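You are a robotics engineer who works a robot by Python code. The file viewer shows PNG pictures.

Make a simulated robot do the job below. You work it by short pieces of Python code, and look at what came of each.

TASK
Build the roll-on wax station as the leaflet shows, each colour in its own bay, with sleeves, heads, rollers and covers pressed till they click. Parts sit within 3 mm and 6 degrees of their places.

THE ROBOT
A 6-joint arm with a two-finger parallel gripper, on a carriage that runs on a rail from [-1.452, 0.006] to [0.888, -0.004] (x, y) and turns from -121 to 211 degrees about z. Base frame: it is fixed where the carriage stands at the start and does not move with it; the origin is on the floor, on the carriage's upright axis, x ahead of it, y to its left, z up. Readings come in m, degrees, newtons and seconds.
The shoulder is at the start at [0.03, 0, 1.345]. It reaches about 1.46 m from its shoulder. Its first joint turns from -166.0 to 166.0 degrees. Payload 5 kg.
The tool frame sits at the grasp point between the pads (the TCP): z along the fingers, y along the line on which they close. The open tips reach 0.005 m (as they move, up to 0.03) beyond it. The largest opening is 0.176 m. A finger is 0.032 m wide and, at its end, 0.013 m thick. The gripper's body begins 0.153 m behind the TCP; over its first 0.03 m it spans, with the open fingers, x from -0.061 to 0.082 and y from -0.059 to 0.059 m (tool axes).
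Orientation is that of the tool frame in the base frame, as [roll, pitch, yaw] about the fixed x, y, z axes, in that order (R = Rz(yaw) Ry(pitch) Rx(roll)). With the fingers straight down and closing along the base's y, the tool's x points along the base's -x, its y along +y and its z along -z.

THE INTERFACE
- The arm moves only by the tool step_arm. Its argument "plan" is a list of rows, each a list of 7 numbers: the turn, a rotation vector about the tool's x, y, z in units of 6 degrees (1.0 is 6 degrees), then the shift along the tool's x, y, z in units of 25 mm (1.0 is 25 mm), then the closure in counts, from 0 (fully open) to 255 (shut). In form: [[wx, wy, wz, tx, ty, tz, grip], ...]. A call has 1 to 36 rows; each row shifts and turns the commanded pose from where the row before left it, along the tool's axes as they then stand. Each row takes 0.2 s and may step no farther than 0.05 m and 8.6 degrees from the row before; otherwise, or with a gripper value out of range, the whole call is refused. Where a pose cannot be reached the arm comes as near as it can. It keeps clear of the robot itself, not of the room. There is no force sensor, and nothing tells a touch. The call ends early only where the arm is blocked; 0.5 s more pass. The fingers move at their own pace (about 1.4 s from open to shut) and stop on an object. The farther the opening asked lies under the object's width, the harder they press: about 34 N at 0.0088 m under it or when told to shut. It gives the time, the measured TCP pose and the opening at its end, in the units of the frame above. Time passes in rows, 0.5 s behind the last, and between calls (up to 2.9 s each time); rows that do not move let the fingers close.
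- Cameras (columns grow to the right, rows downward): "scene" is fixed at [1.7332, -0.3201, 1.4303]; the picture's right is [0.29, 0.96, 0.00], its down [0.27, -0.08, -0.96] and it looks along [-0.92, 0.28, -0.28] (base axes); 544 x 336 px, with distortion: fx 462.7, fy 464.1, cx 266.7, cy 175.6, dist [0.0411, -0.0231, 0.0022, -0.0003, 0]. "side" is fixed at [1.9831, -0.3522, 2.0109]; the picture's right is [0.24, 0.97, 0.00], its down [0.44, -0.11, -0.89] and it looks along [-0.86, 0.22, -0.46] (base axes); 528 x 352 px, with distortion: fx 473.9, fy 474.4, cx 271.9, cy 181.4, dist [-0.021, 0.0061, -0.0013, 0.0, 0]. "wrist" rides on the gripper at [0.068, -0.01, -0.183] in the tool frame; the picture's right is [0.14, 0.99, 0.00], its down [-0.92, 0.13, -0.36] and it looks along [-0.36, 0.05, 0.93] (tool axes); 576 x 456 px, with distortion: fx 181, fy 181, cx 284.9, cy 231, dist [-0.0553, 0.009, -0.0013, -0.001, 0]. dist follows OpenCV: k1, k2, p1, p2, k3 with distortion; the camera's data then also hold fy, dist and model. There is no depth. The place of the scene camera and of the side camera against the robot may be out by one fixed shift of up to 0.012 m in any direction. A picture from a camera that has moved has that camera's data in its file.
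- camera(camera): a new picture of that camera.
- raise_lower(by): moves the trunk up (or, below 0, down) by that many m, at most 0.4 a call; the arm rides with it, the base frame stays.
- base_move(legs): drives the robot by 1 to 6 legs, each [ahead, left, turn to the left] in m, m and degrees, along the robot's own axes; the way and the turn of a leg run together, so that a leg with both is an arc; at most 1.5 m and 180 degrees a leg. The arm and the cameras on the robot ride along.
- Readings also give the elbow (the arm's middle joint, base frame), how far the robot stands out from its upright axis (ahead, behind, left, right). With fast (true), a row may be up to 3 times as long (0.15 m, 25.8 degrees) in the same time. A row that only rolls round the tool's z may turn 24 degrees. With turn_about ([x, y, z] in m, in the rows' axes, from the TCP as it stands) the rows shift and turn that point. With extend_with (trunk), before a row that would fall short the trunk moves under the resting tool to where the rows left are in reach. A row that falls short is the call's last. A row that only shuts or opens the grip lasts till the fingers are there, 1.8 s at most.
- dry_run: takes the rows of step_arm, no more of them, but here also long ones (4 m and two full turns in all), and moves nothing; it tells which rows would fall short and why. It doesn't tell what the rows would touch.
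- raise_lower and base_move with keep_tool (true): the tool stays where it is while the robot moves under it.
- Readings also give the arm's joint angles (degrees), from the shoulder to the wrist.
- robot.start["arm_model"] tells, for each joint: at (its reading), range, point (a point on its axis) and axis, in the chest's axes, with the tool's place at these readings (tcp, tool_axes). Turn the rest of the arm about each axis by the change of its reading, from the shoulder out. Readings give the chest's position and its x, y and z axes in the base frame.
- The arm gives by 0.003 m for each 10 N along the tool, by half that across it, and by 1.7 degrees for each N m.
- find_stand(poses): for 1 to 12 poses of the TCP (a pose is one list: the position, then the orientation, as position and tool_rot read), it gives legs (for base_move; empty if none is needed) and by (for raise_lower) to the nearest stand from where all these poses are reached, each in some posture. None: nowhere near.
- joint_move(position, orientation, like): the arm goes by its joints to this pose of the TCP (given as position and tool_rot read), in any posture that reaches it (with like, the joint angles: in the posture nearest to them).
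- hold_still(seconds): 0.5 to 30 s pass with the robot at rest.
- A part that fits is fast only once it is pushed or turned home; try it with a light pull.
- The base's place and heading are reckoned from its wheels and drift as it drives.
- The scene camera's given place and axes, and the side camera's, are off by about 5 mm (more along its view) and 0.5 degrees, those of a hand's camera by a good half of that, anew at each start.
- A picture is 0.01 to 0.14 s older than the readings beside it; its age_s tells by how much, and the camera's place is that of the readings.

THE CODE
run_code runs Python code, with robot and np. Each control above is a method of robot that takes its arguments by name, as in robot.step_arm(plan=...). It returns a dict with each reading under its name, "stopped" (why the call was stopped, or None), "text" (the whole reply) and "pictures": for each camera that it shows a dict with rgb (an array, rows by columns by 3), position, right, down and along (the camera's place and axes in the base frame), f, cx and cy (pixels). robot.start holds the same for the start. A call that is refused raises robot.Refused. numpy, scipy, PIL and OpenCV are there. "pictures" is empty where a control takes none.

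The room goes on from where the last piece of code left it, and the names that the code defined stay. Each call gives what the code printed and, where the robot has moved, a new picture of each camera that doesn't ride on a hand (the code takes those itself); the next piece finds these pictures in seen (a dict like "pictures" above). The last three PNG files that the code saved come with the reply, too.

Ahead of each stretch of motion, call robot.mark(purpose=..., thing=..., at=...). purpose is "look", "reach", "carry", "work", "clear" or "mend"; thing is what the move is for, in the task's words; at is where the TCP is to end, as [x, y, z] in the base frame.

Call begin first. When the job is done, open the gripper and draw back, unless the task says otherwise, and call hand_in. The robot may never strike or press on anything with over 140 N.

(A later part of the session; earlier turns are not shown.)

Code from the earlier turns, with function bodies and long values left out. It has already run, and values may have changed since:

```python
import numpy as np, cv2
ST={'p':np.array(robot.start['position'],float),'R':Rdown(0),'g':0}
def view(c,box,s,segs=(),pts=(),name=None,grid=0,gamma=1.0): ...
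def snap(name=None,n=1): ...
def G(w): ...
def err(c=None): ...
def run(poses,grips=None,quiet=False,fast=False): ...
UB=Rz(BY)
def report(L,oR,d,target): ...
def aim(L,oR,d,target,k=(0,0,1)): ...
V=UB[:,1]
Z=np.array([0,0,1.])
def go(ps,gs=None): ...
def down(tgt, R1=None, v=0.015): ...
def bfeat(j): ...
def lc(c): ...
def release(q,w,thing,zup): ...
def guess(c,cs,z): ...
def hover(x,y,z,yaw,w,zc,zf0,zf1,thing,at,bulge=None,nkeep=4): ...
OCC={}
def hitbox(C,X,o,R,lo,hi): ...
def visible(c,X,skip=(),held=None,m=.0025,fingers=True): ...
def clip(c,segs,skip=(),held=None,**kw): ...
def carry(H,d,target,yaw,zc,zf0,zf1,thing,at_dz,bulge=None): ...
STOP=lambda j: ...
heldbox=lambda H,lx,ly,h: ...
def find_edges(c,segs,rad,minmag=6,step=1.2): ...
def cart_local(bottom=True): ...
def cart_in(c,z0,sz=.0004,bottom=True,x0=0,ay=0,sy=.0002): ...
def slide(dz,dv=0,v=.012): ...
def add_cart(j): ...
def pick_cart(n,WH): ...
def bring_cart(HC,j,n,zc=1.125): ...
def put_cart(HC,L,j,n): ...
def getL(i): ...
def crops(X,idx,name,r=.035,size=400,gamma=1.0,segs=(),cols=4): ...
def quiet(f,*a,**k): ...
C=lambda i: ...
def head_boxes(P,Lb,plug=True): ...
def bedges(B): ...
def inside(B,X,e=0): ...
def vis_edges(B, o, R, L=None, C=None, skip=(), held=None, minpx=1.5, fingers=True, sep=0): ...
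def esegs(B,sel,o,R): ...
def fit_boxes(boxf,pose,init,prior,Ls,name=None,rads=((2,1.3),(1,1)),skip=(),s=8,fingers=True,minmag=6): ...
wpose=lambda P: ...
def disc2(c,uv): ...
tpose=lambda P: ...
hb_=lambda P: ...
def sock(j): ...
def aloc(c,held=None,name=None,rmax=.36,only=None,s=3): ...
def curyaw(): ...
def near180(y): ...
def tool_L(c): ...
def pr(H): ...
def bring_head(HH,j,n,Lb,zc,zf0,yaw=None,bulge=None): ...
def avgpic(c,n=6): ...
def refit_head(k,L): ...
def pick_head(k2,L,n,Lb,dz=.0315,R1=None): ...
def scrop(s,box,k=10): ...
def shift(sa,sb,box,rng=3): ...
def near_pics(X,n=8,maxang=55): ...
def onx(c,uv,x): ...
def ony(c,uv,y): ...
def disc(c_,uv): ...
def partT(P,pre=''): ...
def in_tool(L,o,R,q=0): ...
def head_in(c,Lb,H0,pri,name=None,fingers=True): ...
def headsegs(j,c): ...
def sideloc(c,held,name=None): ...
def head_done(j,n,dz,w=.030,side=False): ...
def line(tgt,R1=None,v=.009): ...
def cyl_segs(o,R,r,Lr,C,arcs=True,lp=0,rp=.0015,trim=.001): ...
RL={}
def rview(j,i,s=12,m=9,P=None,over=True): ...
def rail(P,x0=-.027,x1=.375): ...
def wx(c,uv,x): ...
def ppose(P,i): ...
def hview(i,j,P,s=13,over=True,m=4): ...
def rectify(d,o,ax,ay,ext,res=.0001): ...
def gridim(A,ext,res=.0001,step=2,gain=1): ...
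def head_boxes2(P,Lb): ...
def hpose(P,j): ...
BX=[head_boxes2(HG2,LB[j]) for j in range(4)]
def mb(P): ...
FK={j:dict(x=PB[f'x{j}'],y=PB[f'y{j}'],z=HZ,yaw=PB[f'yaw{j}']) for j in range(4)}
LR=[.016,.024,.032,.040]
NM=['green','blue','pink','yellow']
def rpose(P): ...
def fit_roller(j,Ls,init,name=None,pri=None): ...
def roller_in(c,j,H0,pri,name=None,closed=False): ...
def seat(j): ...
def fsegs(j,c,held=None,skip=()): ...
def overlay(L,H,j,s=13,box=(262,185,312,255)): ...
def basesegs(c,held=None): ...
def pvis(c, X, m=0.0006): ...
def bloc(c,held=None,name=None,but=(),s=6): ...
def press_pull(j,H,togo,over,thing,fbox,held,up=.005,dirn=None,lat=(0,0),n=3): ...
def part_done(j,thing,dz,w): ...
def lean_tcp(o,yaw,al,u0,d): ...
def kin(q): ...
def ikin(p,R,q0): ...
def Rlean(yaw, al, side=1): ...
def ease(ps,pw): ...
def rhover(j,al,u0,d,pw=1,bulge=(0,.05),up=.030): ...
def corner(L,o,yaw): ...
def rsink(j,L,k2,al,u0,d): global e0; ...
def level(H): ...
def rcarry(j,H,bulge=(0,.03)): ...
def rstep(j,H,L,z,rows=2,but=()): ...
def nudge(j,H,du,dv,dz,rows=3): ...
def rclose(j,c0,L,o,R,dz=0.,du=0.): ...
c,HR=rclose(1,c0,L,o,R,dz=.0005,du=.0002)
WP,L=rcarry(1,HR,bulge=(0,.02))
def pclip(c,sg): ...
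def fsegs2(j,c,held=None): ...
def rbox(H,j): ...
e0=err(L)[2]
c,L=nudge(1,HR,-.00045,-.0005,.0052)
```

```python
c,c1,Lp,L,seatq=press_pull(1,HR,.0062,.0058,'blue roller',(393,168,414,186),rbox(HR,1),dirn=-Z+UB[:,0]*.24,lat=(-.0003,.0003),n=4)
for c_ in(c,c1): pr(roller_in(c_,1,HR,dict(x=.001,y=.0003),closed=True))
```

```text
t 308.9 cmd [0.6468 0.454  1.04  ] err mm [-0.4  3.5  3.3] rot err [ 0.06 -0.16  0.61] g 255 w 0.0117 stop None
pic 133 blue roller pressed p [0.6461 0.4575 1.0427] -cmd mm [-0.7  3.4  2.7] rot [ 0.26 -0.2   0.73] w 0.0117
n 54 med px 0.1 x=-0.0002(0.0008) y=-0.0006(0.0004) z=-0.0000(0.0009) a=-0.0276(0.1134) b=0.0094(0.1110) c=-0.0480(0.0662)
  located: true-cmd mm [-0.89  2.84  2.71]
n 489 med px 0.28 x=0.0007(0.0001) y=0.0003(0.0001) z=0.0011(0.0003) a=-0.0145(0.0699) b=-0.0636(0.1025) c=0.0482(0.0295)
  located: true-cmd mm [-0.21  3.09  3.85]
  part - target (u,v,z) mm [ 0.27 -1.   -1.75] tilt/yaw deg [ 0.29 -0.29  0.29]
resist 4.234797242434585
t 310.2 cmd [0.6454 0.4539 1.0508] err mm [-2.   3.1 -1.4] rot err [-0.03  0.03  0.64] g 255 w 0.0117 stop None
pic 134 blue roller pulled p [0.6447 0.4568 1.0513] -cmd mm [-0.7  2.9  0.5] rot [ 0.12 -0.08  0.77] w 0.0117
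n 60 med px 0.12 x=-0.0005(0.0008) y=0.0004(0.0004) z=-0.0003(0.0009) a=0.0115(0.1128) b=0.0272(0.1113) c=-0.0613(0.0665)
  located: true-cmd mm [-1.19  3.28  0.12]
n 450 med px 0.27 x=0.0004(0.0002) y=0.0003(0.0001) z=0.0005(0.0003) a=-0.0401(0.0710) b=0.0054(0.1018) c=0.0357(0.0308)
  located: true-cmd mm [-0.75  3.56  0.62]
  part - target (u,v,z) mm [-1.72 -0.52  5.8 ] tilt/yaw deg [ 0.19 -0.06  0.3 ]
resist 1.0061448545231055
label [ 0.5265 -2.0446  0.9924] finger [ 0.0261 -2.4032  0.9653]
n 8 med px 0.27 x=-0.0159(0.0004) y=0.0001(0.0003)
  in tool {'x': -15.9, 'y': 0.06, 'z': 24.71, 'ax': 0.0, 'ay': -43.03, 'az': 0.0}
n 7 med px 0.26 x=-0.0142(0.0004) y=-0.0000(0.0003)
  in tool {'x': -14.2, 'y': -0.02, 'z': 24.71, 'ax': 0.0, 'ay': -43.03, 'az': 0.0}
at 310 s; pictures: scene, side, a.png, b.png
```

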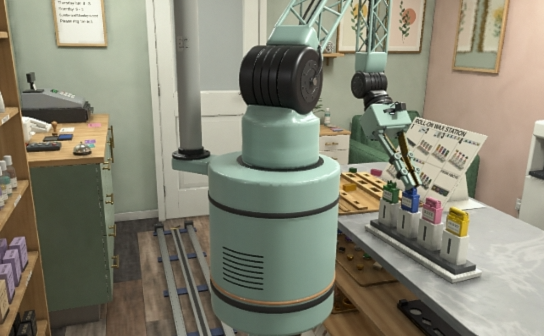

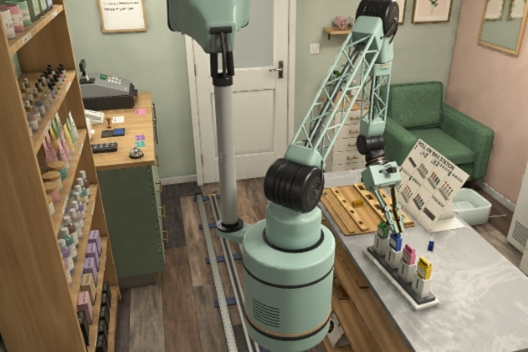

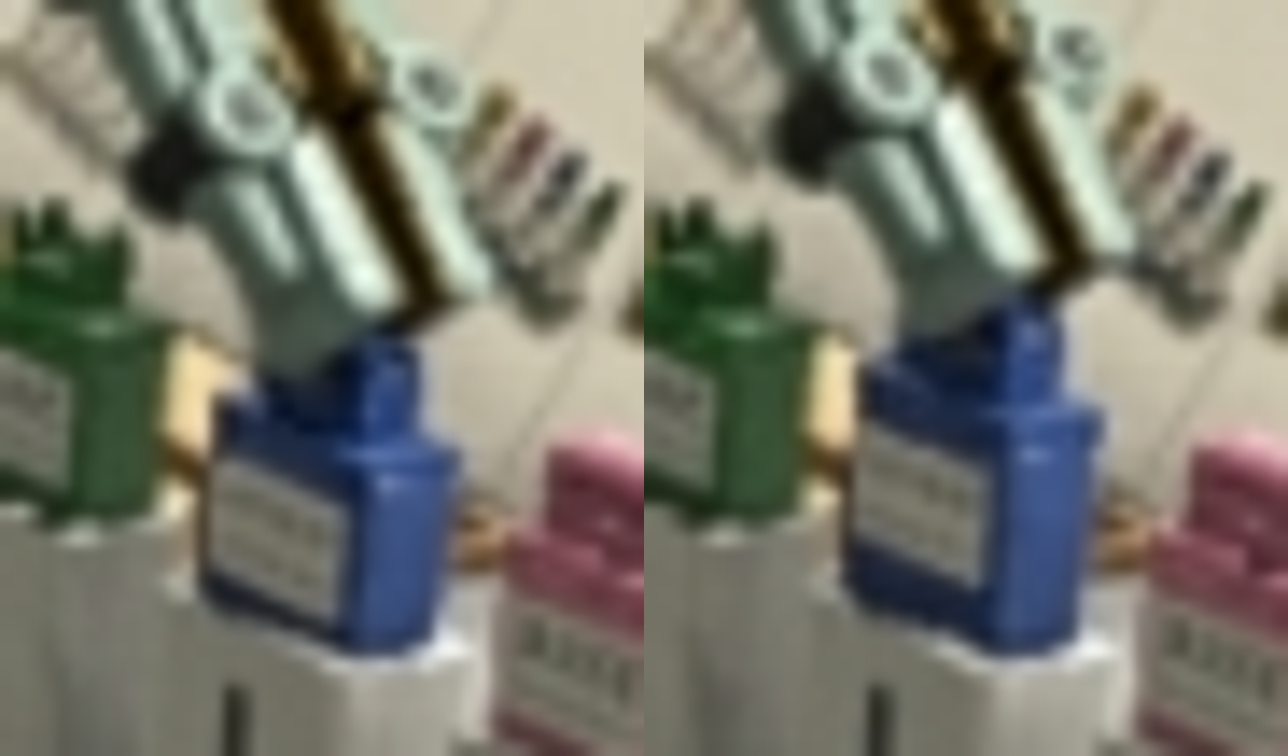

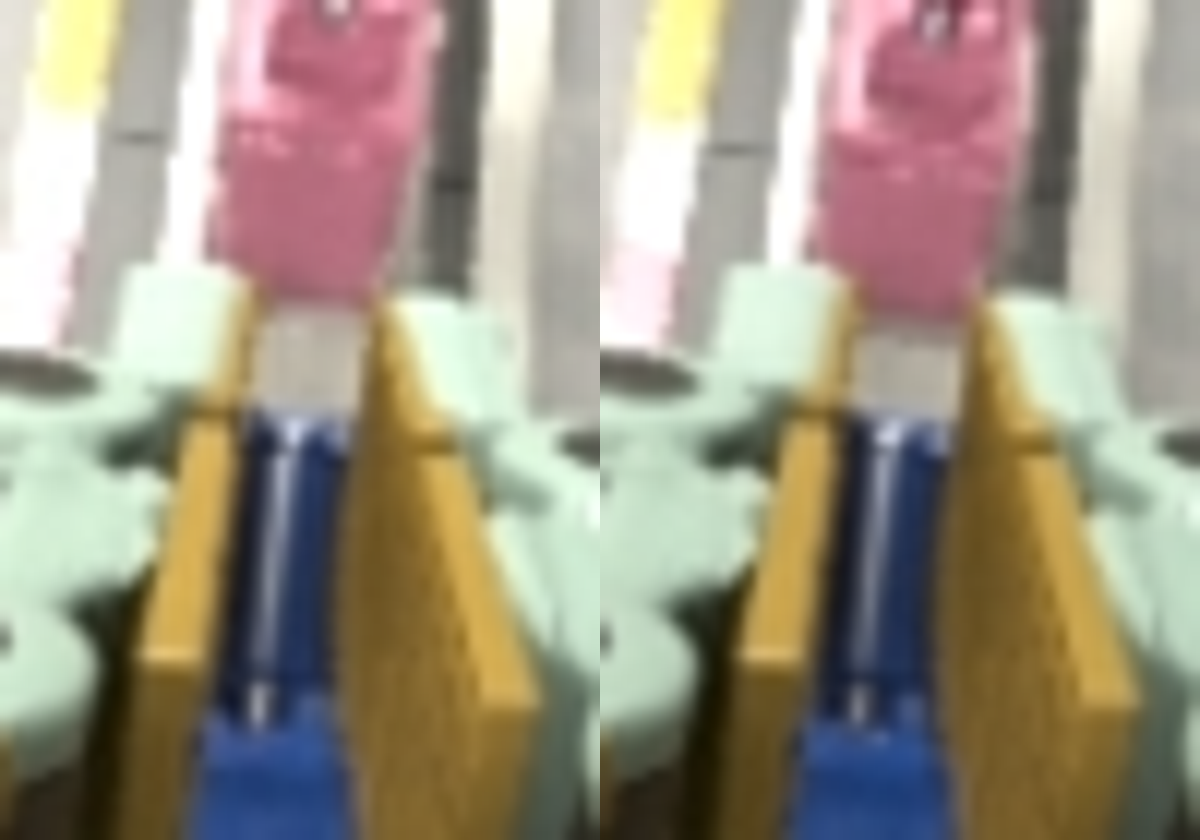

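```python
q=ST['p']+UB[:,0]*.0008-Z*.0057; robot.mark(purpose='clear',thing='blue roller',at=[float(q[0]),float(q[1]),1.078])
run([(ST['p']*.4+q*.6,ST['R'].copy()),(q,ST['R'].copy()),(q,ST['R'].copy())],[255,255,G(.024)]); c=snap('rel blue roller'); view(c,(258,195,312,265),12,name='e.png')
OCC['rl1']=(seat(1)+Z*.004,UB,.022,.008,.008)
L,k2=rhover(0,45,-.00035,.0015,bulge=(0,.03))
```

```text
t 311.3 cmd [0.6462 0.454  1.0451] err mm [-1.4  4.   0.1] rot err [-0.03  0.03  0.54] g 220.0 w 0.0251 stop None
pic 135 rel blue roller p [0.6453 0.4571 1.044 ] -cmd mm [-0.8  3.1 -1. ] rot [ 0.13 -0.07  0.73] w 0.0251
t 317.4 cmd [0.0173 0.411  0.9271] err mm [-0.5 -1.7 -0.1] rot err [-0.17  0.2   0.08] g 220.0 w 0.0251 stop None
28 [-23.7, 82.1, 0.0, 42.0, -15.3, 98.4, -17.9]
pic 136 hover green roller p [0.0175 0.4094 0.927 ] -cmd mm [ 0.2 -1.5 -0.1] rot [0.08 0.06 0.45] w 0.0251
n 481 med px 0.11 x=-0.0009(0.0002) y=-0.0003(0.0002) z=0.0001(0.0003) a=-0.0011(0.0516) b=0.0517(0.0434) c=-0.0688(0.0415)
  located: true-cmd mm [-0.71 -1.77 -0.01]
rot err [0.1791 0.1146 0.2846]
n 30 med px 0.07 x=0.0241(0.0003) y=0.4094(0.0002) yaw=0.1596(0.2973) r=0.0061(0.0002) Lr=0.0158(0.0004)
at 317 s; pictures: scene, side, e.png, a.png, d.png
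```

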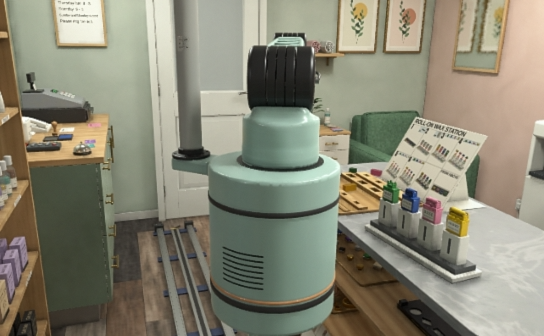

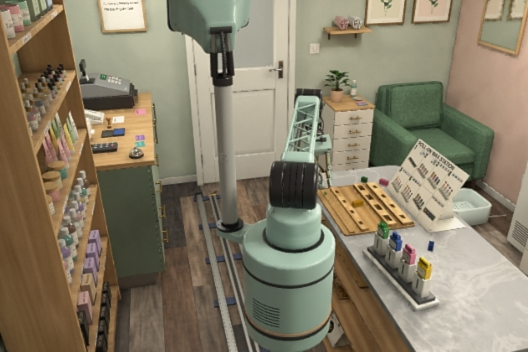

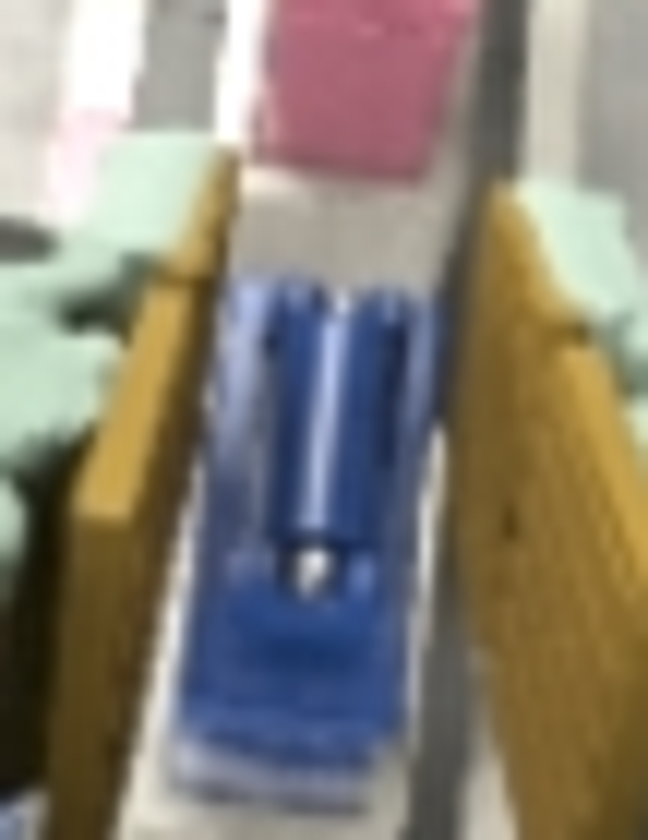

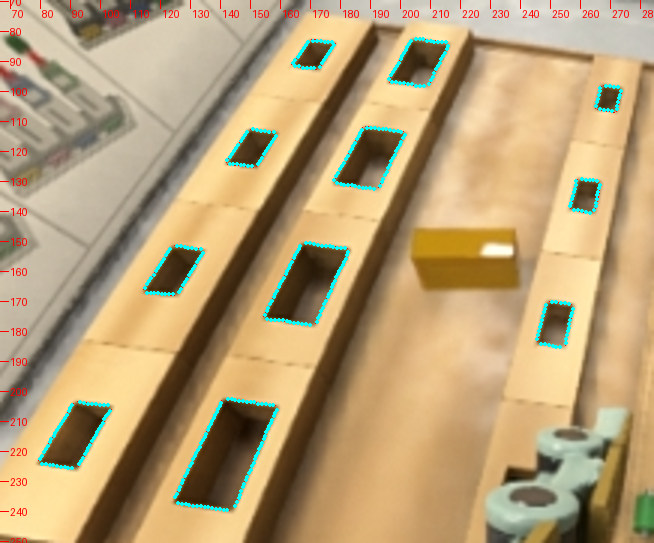

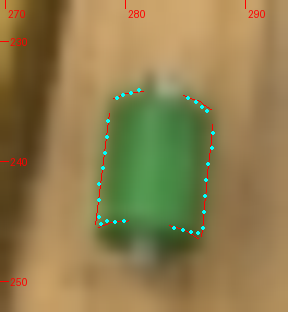

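```python
def rsink(j,L,k2,al,u0,d):
    global e0
    o,R=rpose(dict(k2,x=(k2['x']+RL[j]['x'])/2,y=(k2['y']+RL[j]['y'])/2,yaw=-.15)); e0=err(L)[2]
    dR=Rlean(-.15,al)@L['R'].T
    go(down(lean_tcp(o,-.15,al,u0,d)-err(L),dR@L['Rc'],v=.009))
    c0=snap('around '+NM[j]+' roller'); L=aloc(c0,rmax=.42); H0=in_tool(L,o,R); pr(H0); print('resist',(err(L)[2]-e0)*1e3,'corner',corner(L,o,-.15))
    k3=fit_roller(j,[L],dict(k2,x=o[0],y=o[1]),'a.png'); print('seen - known mm',(rpose(k3)[0]-o)*1e3); return c0,L,o,R
c0,L,o,R=rsink(0,L,k2,45,-.0004,.002)
view(c0,(255,195,315,265),12,name='b.png');
```

```text
t 318.8 cmd [0.0174 0.4109 0.8948] err mm [-1.2 -1.3  0.6] rot err [-0.06  0.02  0.49] g 220.0 w 0.0251 stop None
pic 137 around green roller p [0.0177 0.4101 0.8947] -cmd mm [ 0.3 -0.8 -0. ] rot [ 0.11 -0.08  0.65] w 0.0251
n 525 med px 0.12 x=-0.0013(0.0002) y=-0.0006(0.0002) z=0.0002(0.0003) a=0.0284(0.0456) b=0.0860(0.0370) c=-0.0804(0.0392)
  located: true-cmd mm [-1.03 -1.42  0.19]
  in tool {'x': -14.27, 'y': 0.4, 'z': 25.01, 'ax': -0.13, 'ay': -45.11, 'az': 0.15}
resist 0.20336951814781123 corner [-0.6638  0.402  -1.7837]
n 29 med px 0.16 x=0.0244(0.0003) y=0.4093(0.0002) yaw=0.1717(0.2976) r=0.0056(0.0002) Lr=0.0156(0.0003)
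seen - known mm [0.3932 0.2401 0.    ]
at 319 s; pictures: scene, side, a.png, b.png
```

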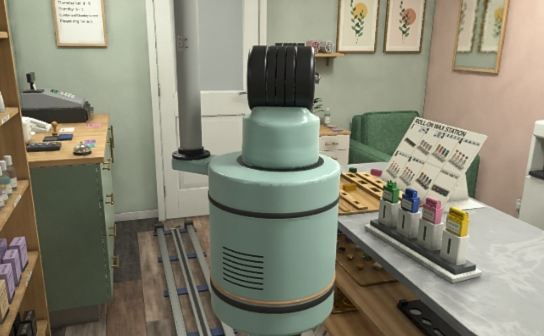

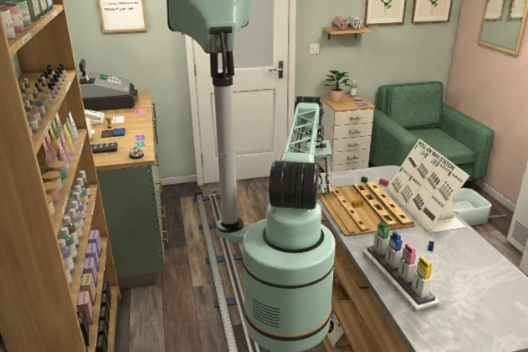

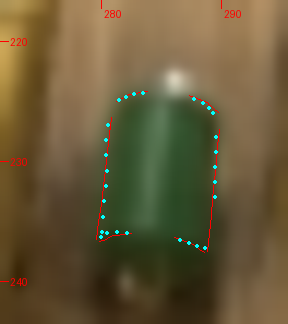

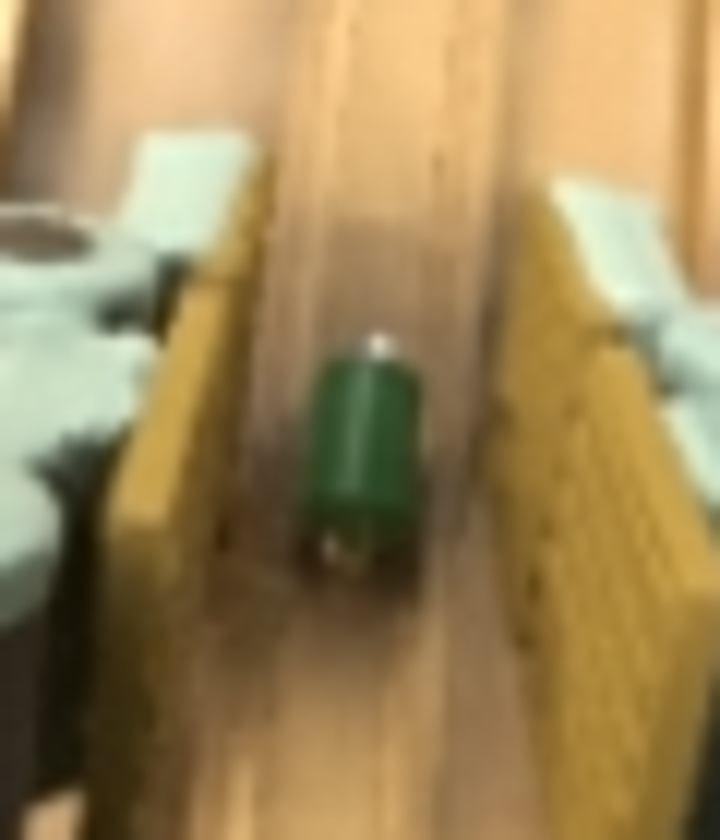

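```python
c,HR=rclose(0,c0,L,o,R)
```

```text
n 16 med px 0.34 x=-0.0141(0.0003) y=0.0003(0.0006)
t 319.5 cmd [0.0174 0.4109 0.8948] err mm [-1.1 -1.3  0.7] rot err [-0.06  0.02  0.49] g 255 w 0.0116 stop None
pic 138 held green roller p [0.0177 0.4101 0.8949] -cmd mm [ 0.4 -0.8  0.2] rot [ 0.12 -0.07  0.65] w 0.0116
n 540 med px 0.12 x=-0.0013(0.0002) y=-0.0006(0.0002) z=0.0002(0.0003) a=0.0210(0.0450) b=0.0746(0.0350) c=-0.0813(0.0360)
  located: true-cmd mm [-0.95 -1.43  0.36]
w 0.0116 corner [-0.5776  0.3981 -1.6154]
n 11 med px 0.13 x=-0.0146(0.0003) y=0.0001(0.0004)
  in tool {'x': -14.27, 'y': 0.4, 'z': 25.01, 'ax': -0.13, 'ay': -45.11, 'az': 0.15}
  in tool {'x': -14.09, 'y': 0.29, 'z': 25.01, 'ax': -0.13, 'ay': -45.11, 'az': 0.15}
  in tool {'x': -14.45, 'y': 0.0, 'z': 25.07, 'ax': 0.0, 'ay': -45.11, 'az': 0.0}
  in tool {'x': -14.6, 'y': 0.09, 'z': 25.07, 'ax': 0.0, 'ay': -45.11, 'az': 0.0}
at 320 s; pictures: scene, side, a.png, b.png
```

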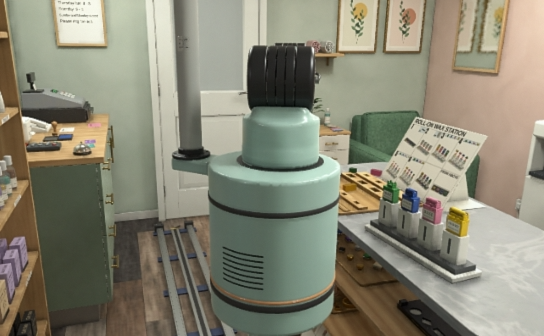

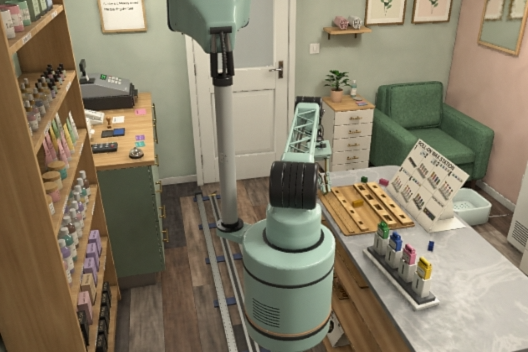

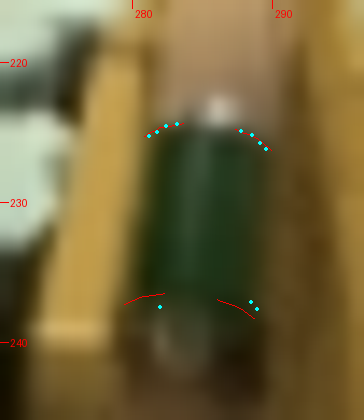

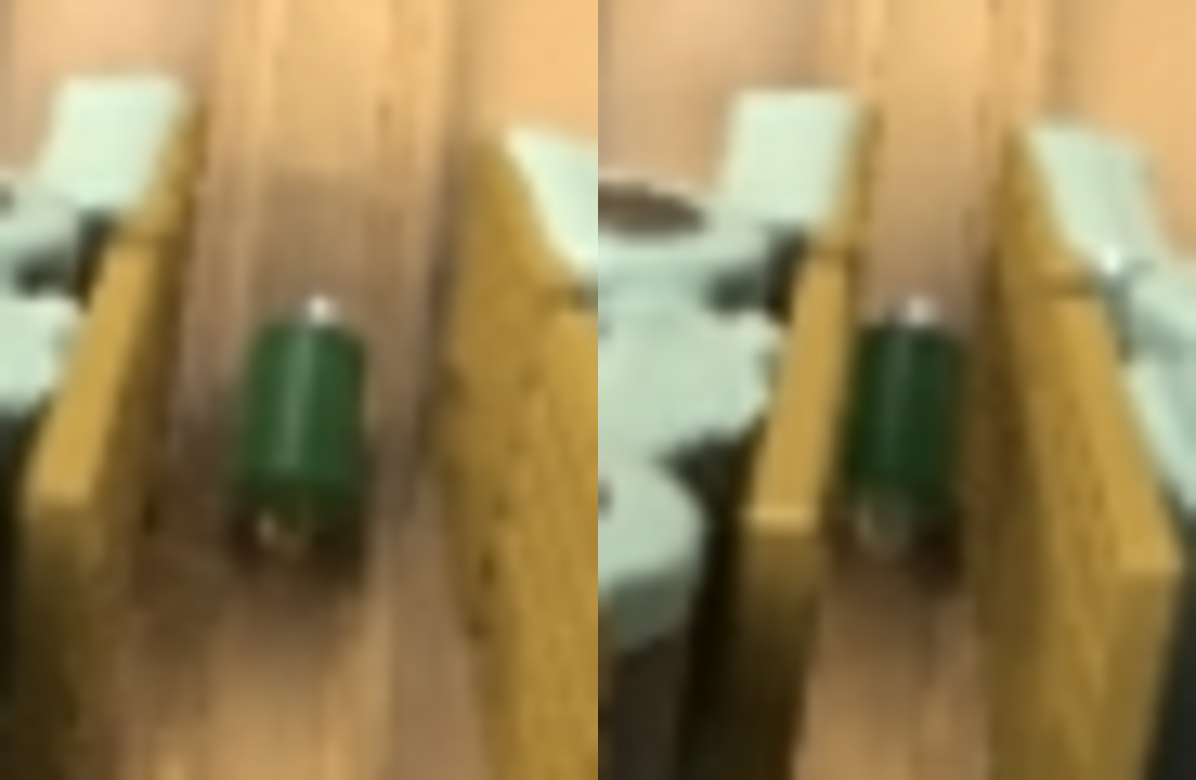

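```python
HR['x']=-.01455
WP,L=rcarry(0,HR,bulge=(0,.01))
for but in((1,2,3),(0,)):
    L_=bloc(WP,rbox(HR,0),but=but); print(but); report(L_,partT(HR),0,seat(0))
```

```text
t 324.8 cmd [0.5585 0.4477 1.0601] err mm [-0.5  3.4 -0.4] rot err [-0.25  0.09  0.39] g 255 w 0.0116 stop None
24 [-3.1, 46.7, 0.0, 126.6, -44.4, 49.6, -6.7]
pic 139 pre green roller p [0.5595 0.4514 1.0609] -cmd mm [1.  3.8 0.8] rot [ 0.03 -0.03  0.43] w 0.0116
n 57 med px 0.13 x=-0.0007(0.0008) y=-0.0013(0.0005) z=-0.0005(0.0009) a=-0.0694(0.1131) b=0.0661(0.1075) c=-0.0926(0.1033)
  located: true-cmd mm [0.3  2.48 0.23]
n 420 med px 0.27 x=-0.0001(0.0004) y=0.0007(0.0002) z=0.0008(0.0006) a=-0.1232(0.0818) b=-0.0177(0.0912) c=-0.0062(0.0595)
  located: true-cmd mm [0.16 3.16 0.98]
  part - target (u,v,z) mm [ 1.13  2.28 15.95] tilt/yaw deg [-0.06  0.03  0.64]
n 13 med px 0.1 x=-0.0146(0.0003) y=-0.0000(0.0003)
  in tool {'x': -14.61, 'y': -0.01, 'z': 25.07, 'ax': 0.0, 'ay': -45.11, 'az': 0.0}
n 57 med px 0.13 x=-0.0007(0.0008) y=-0.0013(0.0005) z=-0.0005(0.0009) a=-0.0694(0.1131) b=0.0661(0.1075) c=-0.0926(0.1033)
  located: true-cmd mm [0.3  2.48 0.23]
n 74 med px 0.13 x=-0.0000(0.0004) y=-0.0003(0.0004) z=-0.0002(0.0008) a=0.0186(0.1070) b=0.0493(0.1000) c=0.0162(0.0893)
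  located: true-cmd mm [ 0.28  2.18 -0.01]
(1, 2, 3)
  part - target (u,v,z) mm [ 1.12  1.37 14.96] tilt/yaw deg [0.09 0.08 0.66]
n 57 med px 0.13 x=-0.0007(0.0008) y=-0.0013(0.0005) z=-0.0005(0.0009) a=-0.0694(0.1131) b=0.0661(0.1075) c=-0.0926(0.1033)
  located: true-cmd mm [0.3  2.48 0.23]
n 405 med px 0.26 x=-0.0001(0.0004) y=0.0007(0.0002) z=0.0008(0.0006) a=-0.1257(0.0817) b=-0.0200(0.0917) c=-0.0238(0.0599)
  located: true-cmd mm [0.16 3.23 0.99]
(0,)
  part - target (u,v,z) mm [ 1.13  2.34 15.95] tilt/yaw deg [-0.06  0.02  0.62]
at 325 s; pictures: scene, side, a.png, c.png, b.png
```

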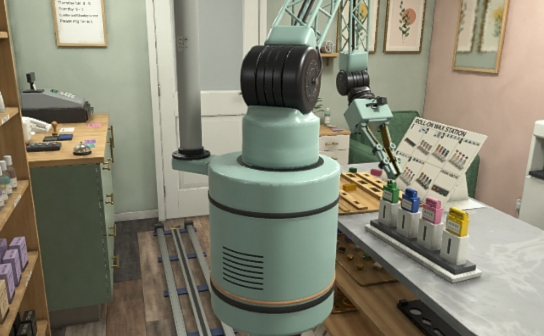

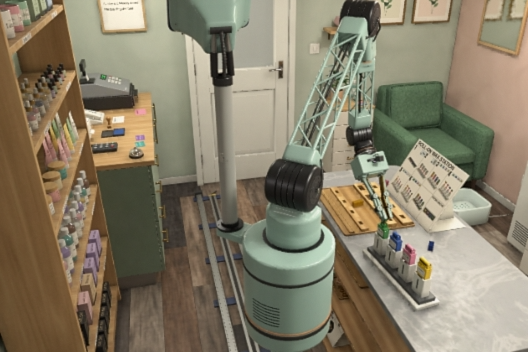

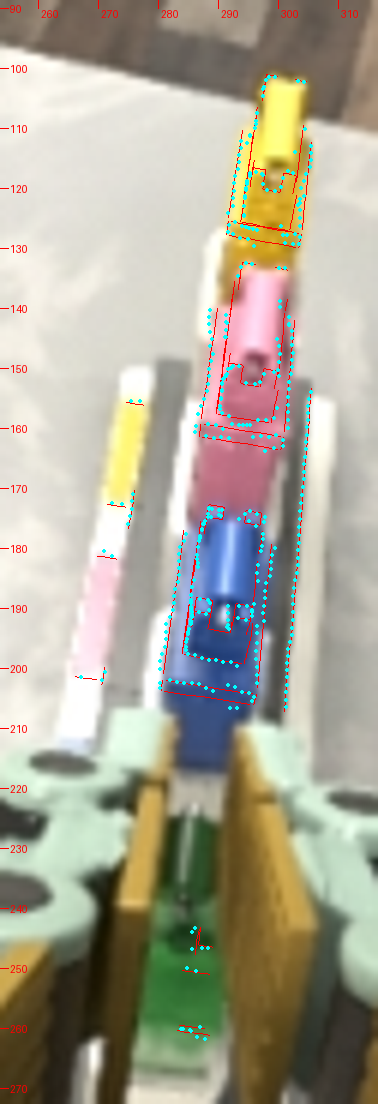

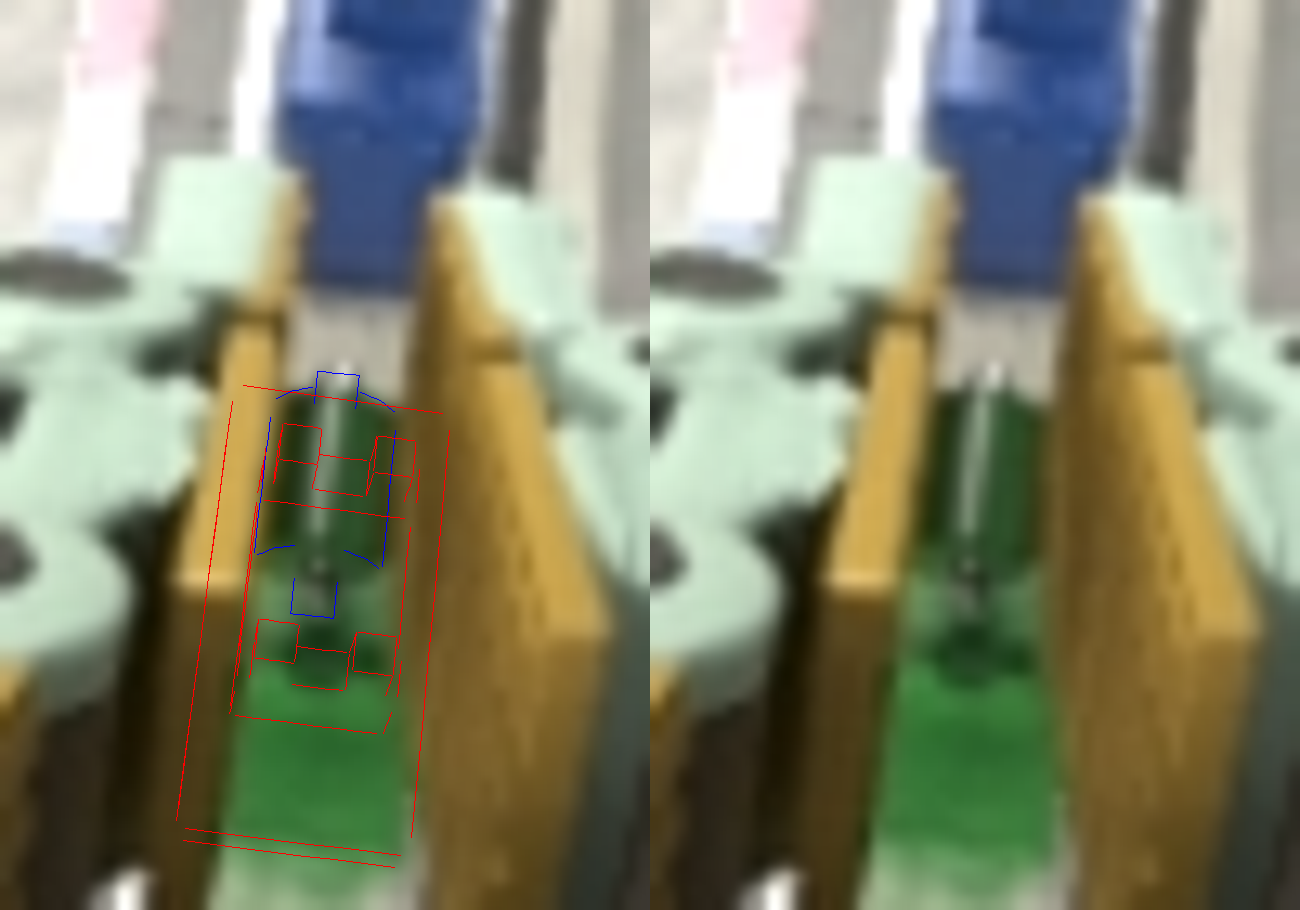

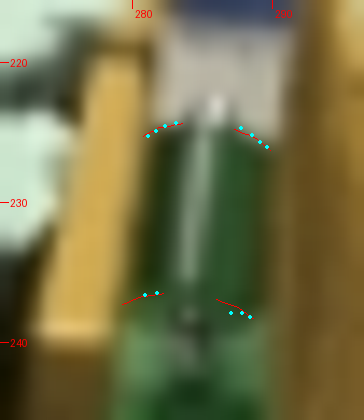

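```python
e0=err(L)[2]-.0003
q,Q=aim(L,partT(HR),0,seat(0)+Z*.0115+V*.0003); run([((q+np.array([q[0],q[1],ST['p'][2]]))/2,Q),(q,Q)])
c=snap('green roller step'); L=bloc(c,rbox(HR,0)); report(L,partT(HR),0,seat(0)); overlay(L,HR,0,box=(260,195,310,265))
L_=bloc(c,rbox(HR,0),but=(1,2,3)); report(L_,partT(HR),0,seat(0));
```

```text
part - target (u,v,z) mm [1.13 1.98 4.45] tilt/yaw deg [-0.06  0.03  0.64]
t 325.4 cmd [0.5576 0.4457 1.0556] err mm [-0.6  2.6  0.2] rot err [-0.12  0.21  0.67] g 255 w 0.0116 stop None
pic 140 green roller step p [0.5584 0.4481 1.0551] -cmd mm [ 0.8  2.4 -0.6] rot [0.03 0.1  0.61] w 0.0116
n 67 med px 0.11 x=0.0002(0.0005) y=-0.0003(0.0005) z=-0.0003(0.0008) a=-0.0264(0.1130) b=0.0211(0.1061) c=-0.0320(0.1020)
  located: true-cmd mm [ 1.    2.03 -0.87]
n 431 med px 0.29 x=-0.0003(0.0003) y=0.0008(0.0002) z=0.0013(0.0004) a=-0.1734(0.0816) b=-0.0884(0.0811) c=0.0545(0.0620)
  located: true-cmd mm [0.69 2.82 0.46]
  part - target (u,v,z) mm [ 0.48 -0.06 10.97] tilt/yaw deg [-0.07  0.04  0.3 ]
n 67 med px 0.11 x=0.0002(0.0005) y=-0.0003(0.0005) z=-0.0003(0.0008) a=-0.0264(0.1130) b=0.0211(0.1061) c=-0.0320(0.1020)
  located: true-cmd mm [ 1.    2.03 -0.87]
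n 80 med px 0.11 x=0.0002(0.0004) y=0.0001(0.0003) z=-0.0001(0.0008) a=-0.0152(0.1059) b=0.0381(0.0953) c=-0.0183(0.0863)
  located: true-cmd mm [ 1.25  2.12 -0.95]
  part - target (u,v,z) mm [ 0.91 -0.74  9.55] tilt/yaw deg [0.1  0.15 0.23]
at 325 s; pictures: scene, side, c.png
```

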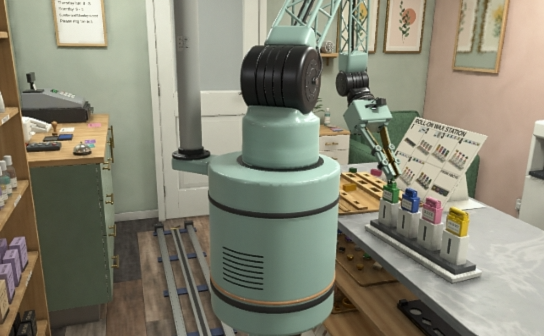

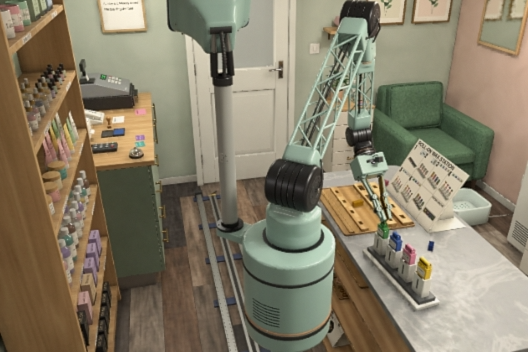

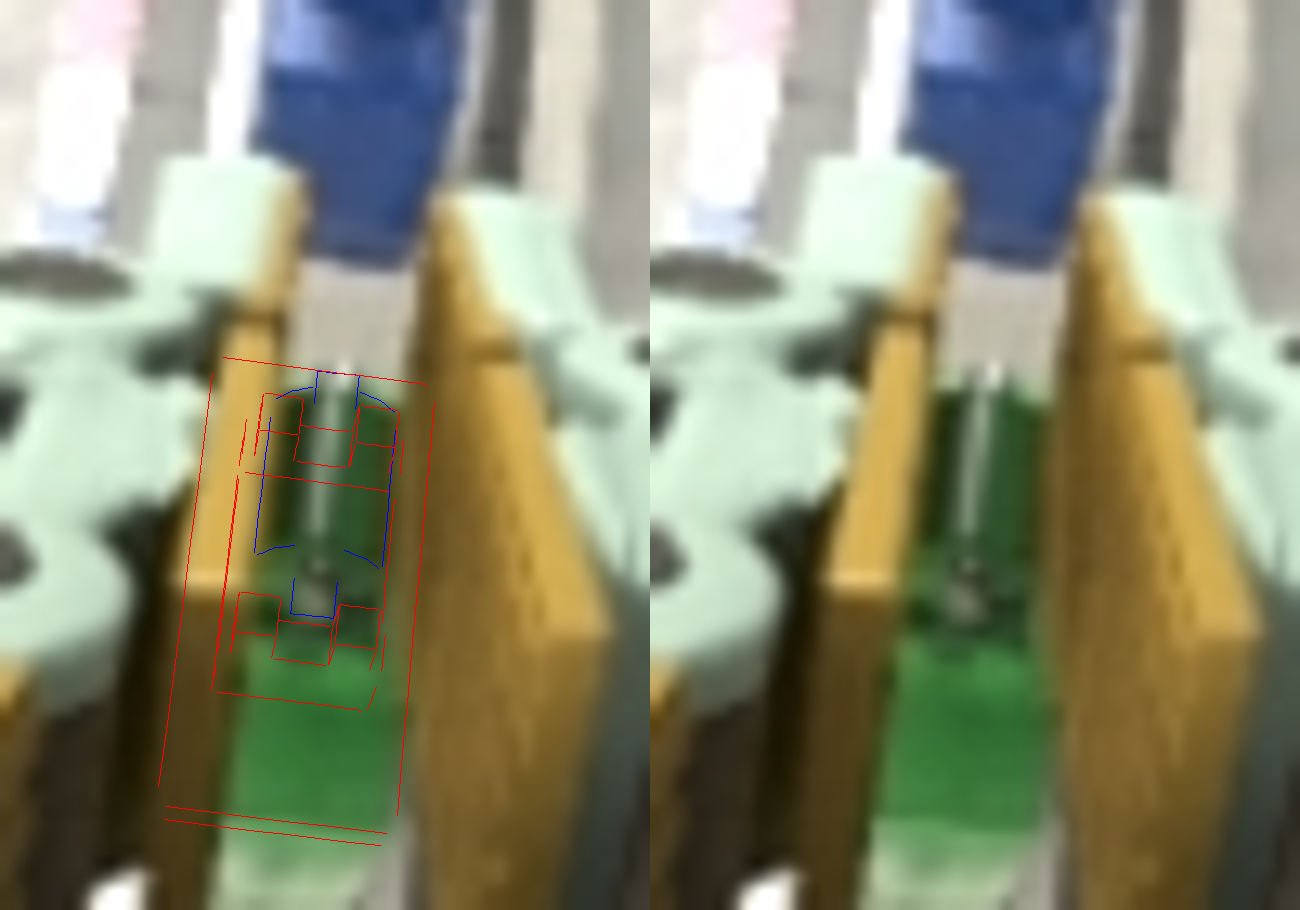

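```python
c,L=nudge(0,HR,-.00055,.00035,.0046)
L_=bloc(c,rbox(HR,0),but=(1,2,3)); report(L_,partT(HR),0,seat(0));
```

```text
t 326.3 cmd [0.557 0.446 1.051] err mm [-0.6  2.1  0.9] rot err [-0.12  0.21  0.67] g 255 w 0.0116 stop None
pic 141 green roller step p [0.5572 0.449  1.0516] -cmd mm [0.3 3.  0.6] rot [0.05 0.15 0.71] w 0.0116
n 62 med px 0.12 x=-0.0002(0.0008) y=-0.0009(0.0005) z=-0.0001(0.0009) a=-0.0448(0.1136) b=0.0230(0.1079) c=-0.0715(0.1018)
  located: true-cmd mm [0.06 2.1  0.44]
n 420 med px 0.27 x=0.0001(0.0003) y=0.0006(0.0002) z=0.0007(0.0005) a=-0.1398(0.0803) b=-0.0085(0.0885) c=0.0279(0.0600)
  located: true-cmd mm [0.19 2.73 1.12]
  part - target (u,v,z) mm [-0.63  0.29  7.02] tilt/yaw deg [-0.01  0.16  0.33]
resist 0.43922722934878167
n 12 med px 0.19 x=-0.0141(0.0003) y=0.0001(0.0003)
  in tool {'x': -14.12, 'y': 0.08, 'z': 25.07, 'ax': 0.0, 'ay': -45.11, 'az': 0.0}
n 62 med px 0.12 x=-0.0002(0.0008) y=-0.0009(0.0005) z=-0.0001(0.0009) a=-0.0448(0.1136) b=0.0230(0.1079) c=-0.0715(0.1018)
  located: true-cmd mm [0.06 2.1  0.44]
n 79 med px 0.12 x=0.0005(0.0004) y=0.0000(0.0004) z=0.0000(0.0008) a=-0.0075(0.1070) b=0.0479(0.1019) c=-0.0120(0.0877)
  located: true-cmd mm [0.57 2.15 0.49]
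  part - target (u,v,z) mm [-0.34 -0.27  6.38] tilt/yaw deg [0.12 0.2  0.29]
at 326 s; pictures: scene, side, c.png
```

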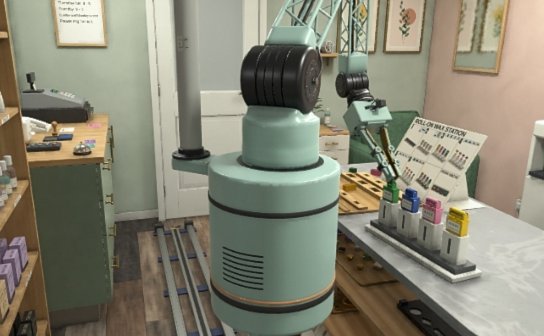

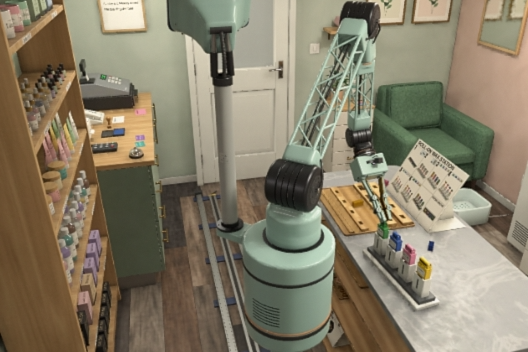

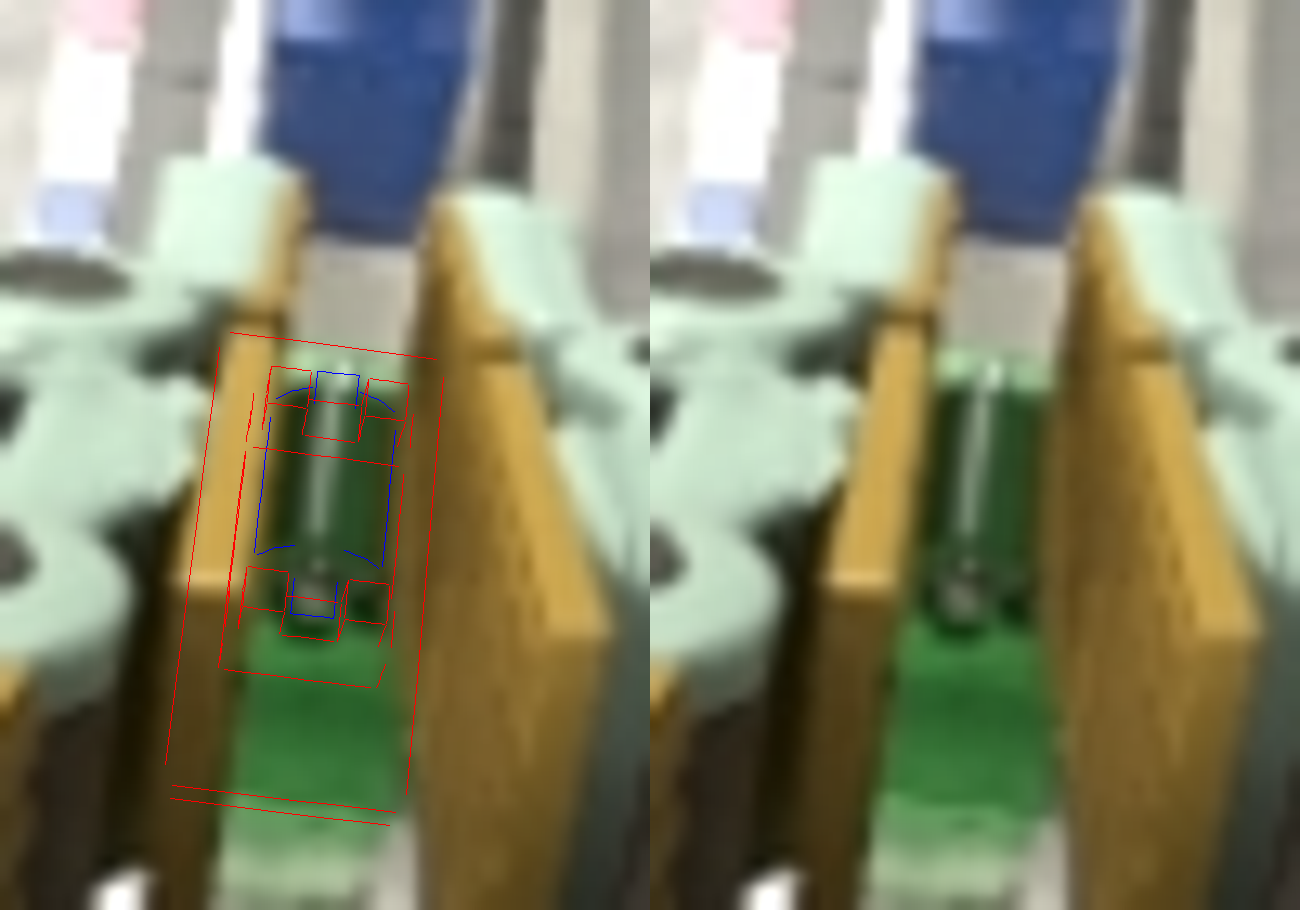

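```python
c,c1,Lp,L,seatq=press_pull(0,HR,.0062,.0056,'green roller',(375,158,396,176),rbox(HR,0),dirn=-Z+UB[:,0]*.26,lat=(.0003,0),n=4)
```

```text
t 327.6 cmd [0.5587 0.4462 1.0392] err mm [-0.   2.2  3.6] rot err [-0.11  0.11  0.57] g 255 w 0.0116 stop None
pic 142 green roller pressed p [0.5587 0.4488 1.0431] -cmd mm [-0.   2.7  3.8] rot [ 0.08 -0.1   0.69] w 0.0116
n 66 med px 0.12 x=-0.0008(0.0007) y=-0.0008(0.0005) z=-0.0004(0.0008) a=-0.0409(0.1139) b=0.0510(0.1059) c=-0.0789(0.1015)
  located: true-cmd mm [-0.87  1.91  3.41]
n 410 med px 0.24 x=0.0000(0.0005) y=0.0006(0.0002) z=0.0012(0.0006) a=-0.1308(0.0763) b=0.0158(0.0890) c=-0.0027(0.0577)
  located: true-cmd mm [-0.83  2.54  4.6 ]
  part - target (u,v,z) mm [ 0.18  0.21 -1.27] tilt/yaw deg [ 0.   -0.03  0.27]
resist 3.9177390731555457
t 328.7 cmd [0.5573 0.446  1.0498] err mm [ 0.2  4.1 -2. ] rot err [-0.21  0.4   0.6 ] g 255 w 0.0116 stop None
pic 143 green roller pulled p [0.5573 0.4483 1.049 ] -cmd mm [ 0.   2.3 -0.8] rot [-0.1   0.29  0.68] w 0.0116
n 64 med px 0.13 x=-0.0002(0.0008) y=0.0005(0.0005) z=-0.0002(0.0008) a=0.0159(0.1137) b=0.0188(0.1082) c=-0.0192(0.1014)
  located: true-cmd mm [-0.12  2.71 -1.  ]
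n 408 med px 0.26 x=-0.0001(0.0005) y=0.0009(0.0002) z=0.0009(0.0006) a=-0.1386(0.0778) b=0.0020(0.0881) c=-0.0587(0.0592)
  located: true-cmd mm [-0.21  3.66 -0.05]
  part - target (u,v,z) mm [-0.71  1.2   4.63] tilt/yaw deg [-0.09  0.32  0.26]
resist -0.7363112985527501
label [ 0.3216 -1.5587  0.9583] finger [ 0.4547 -1.5867  1.0027]
at 329 s; pictures: scene, side, a.png, b.png
```

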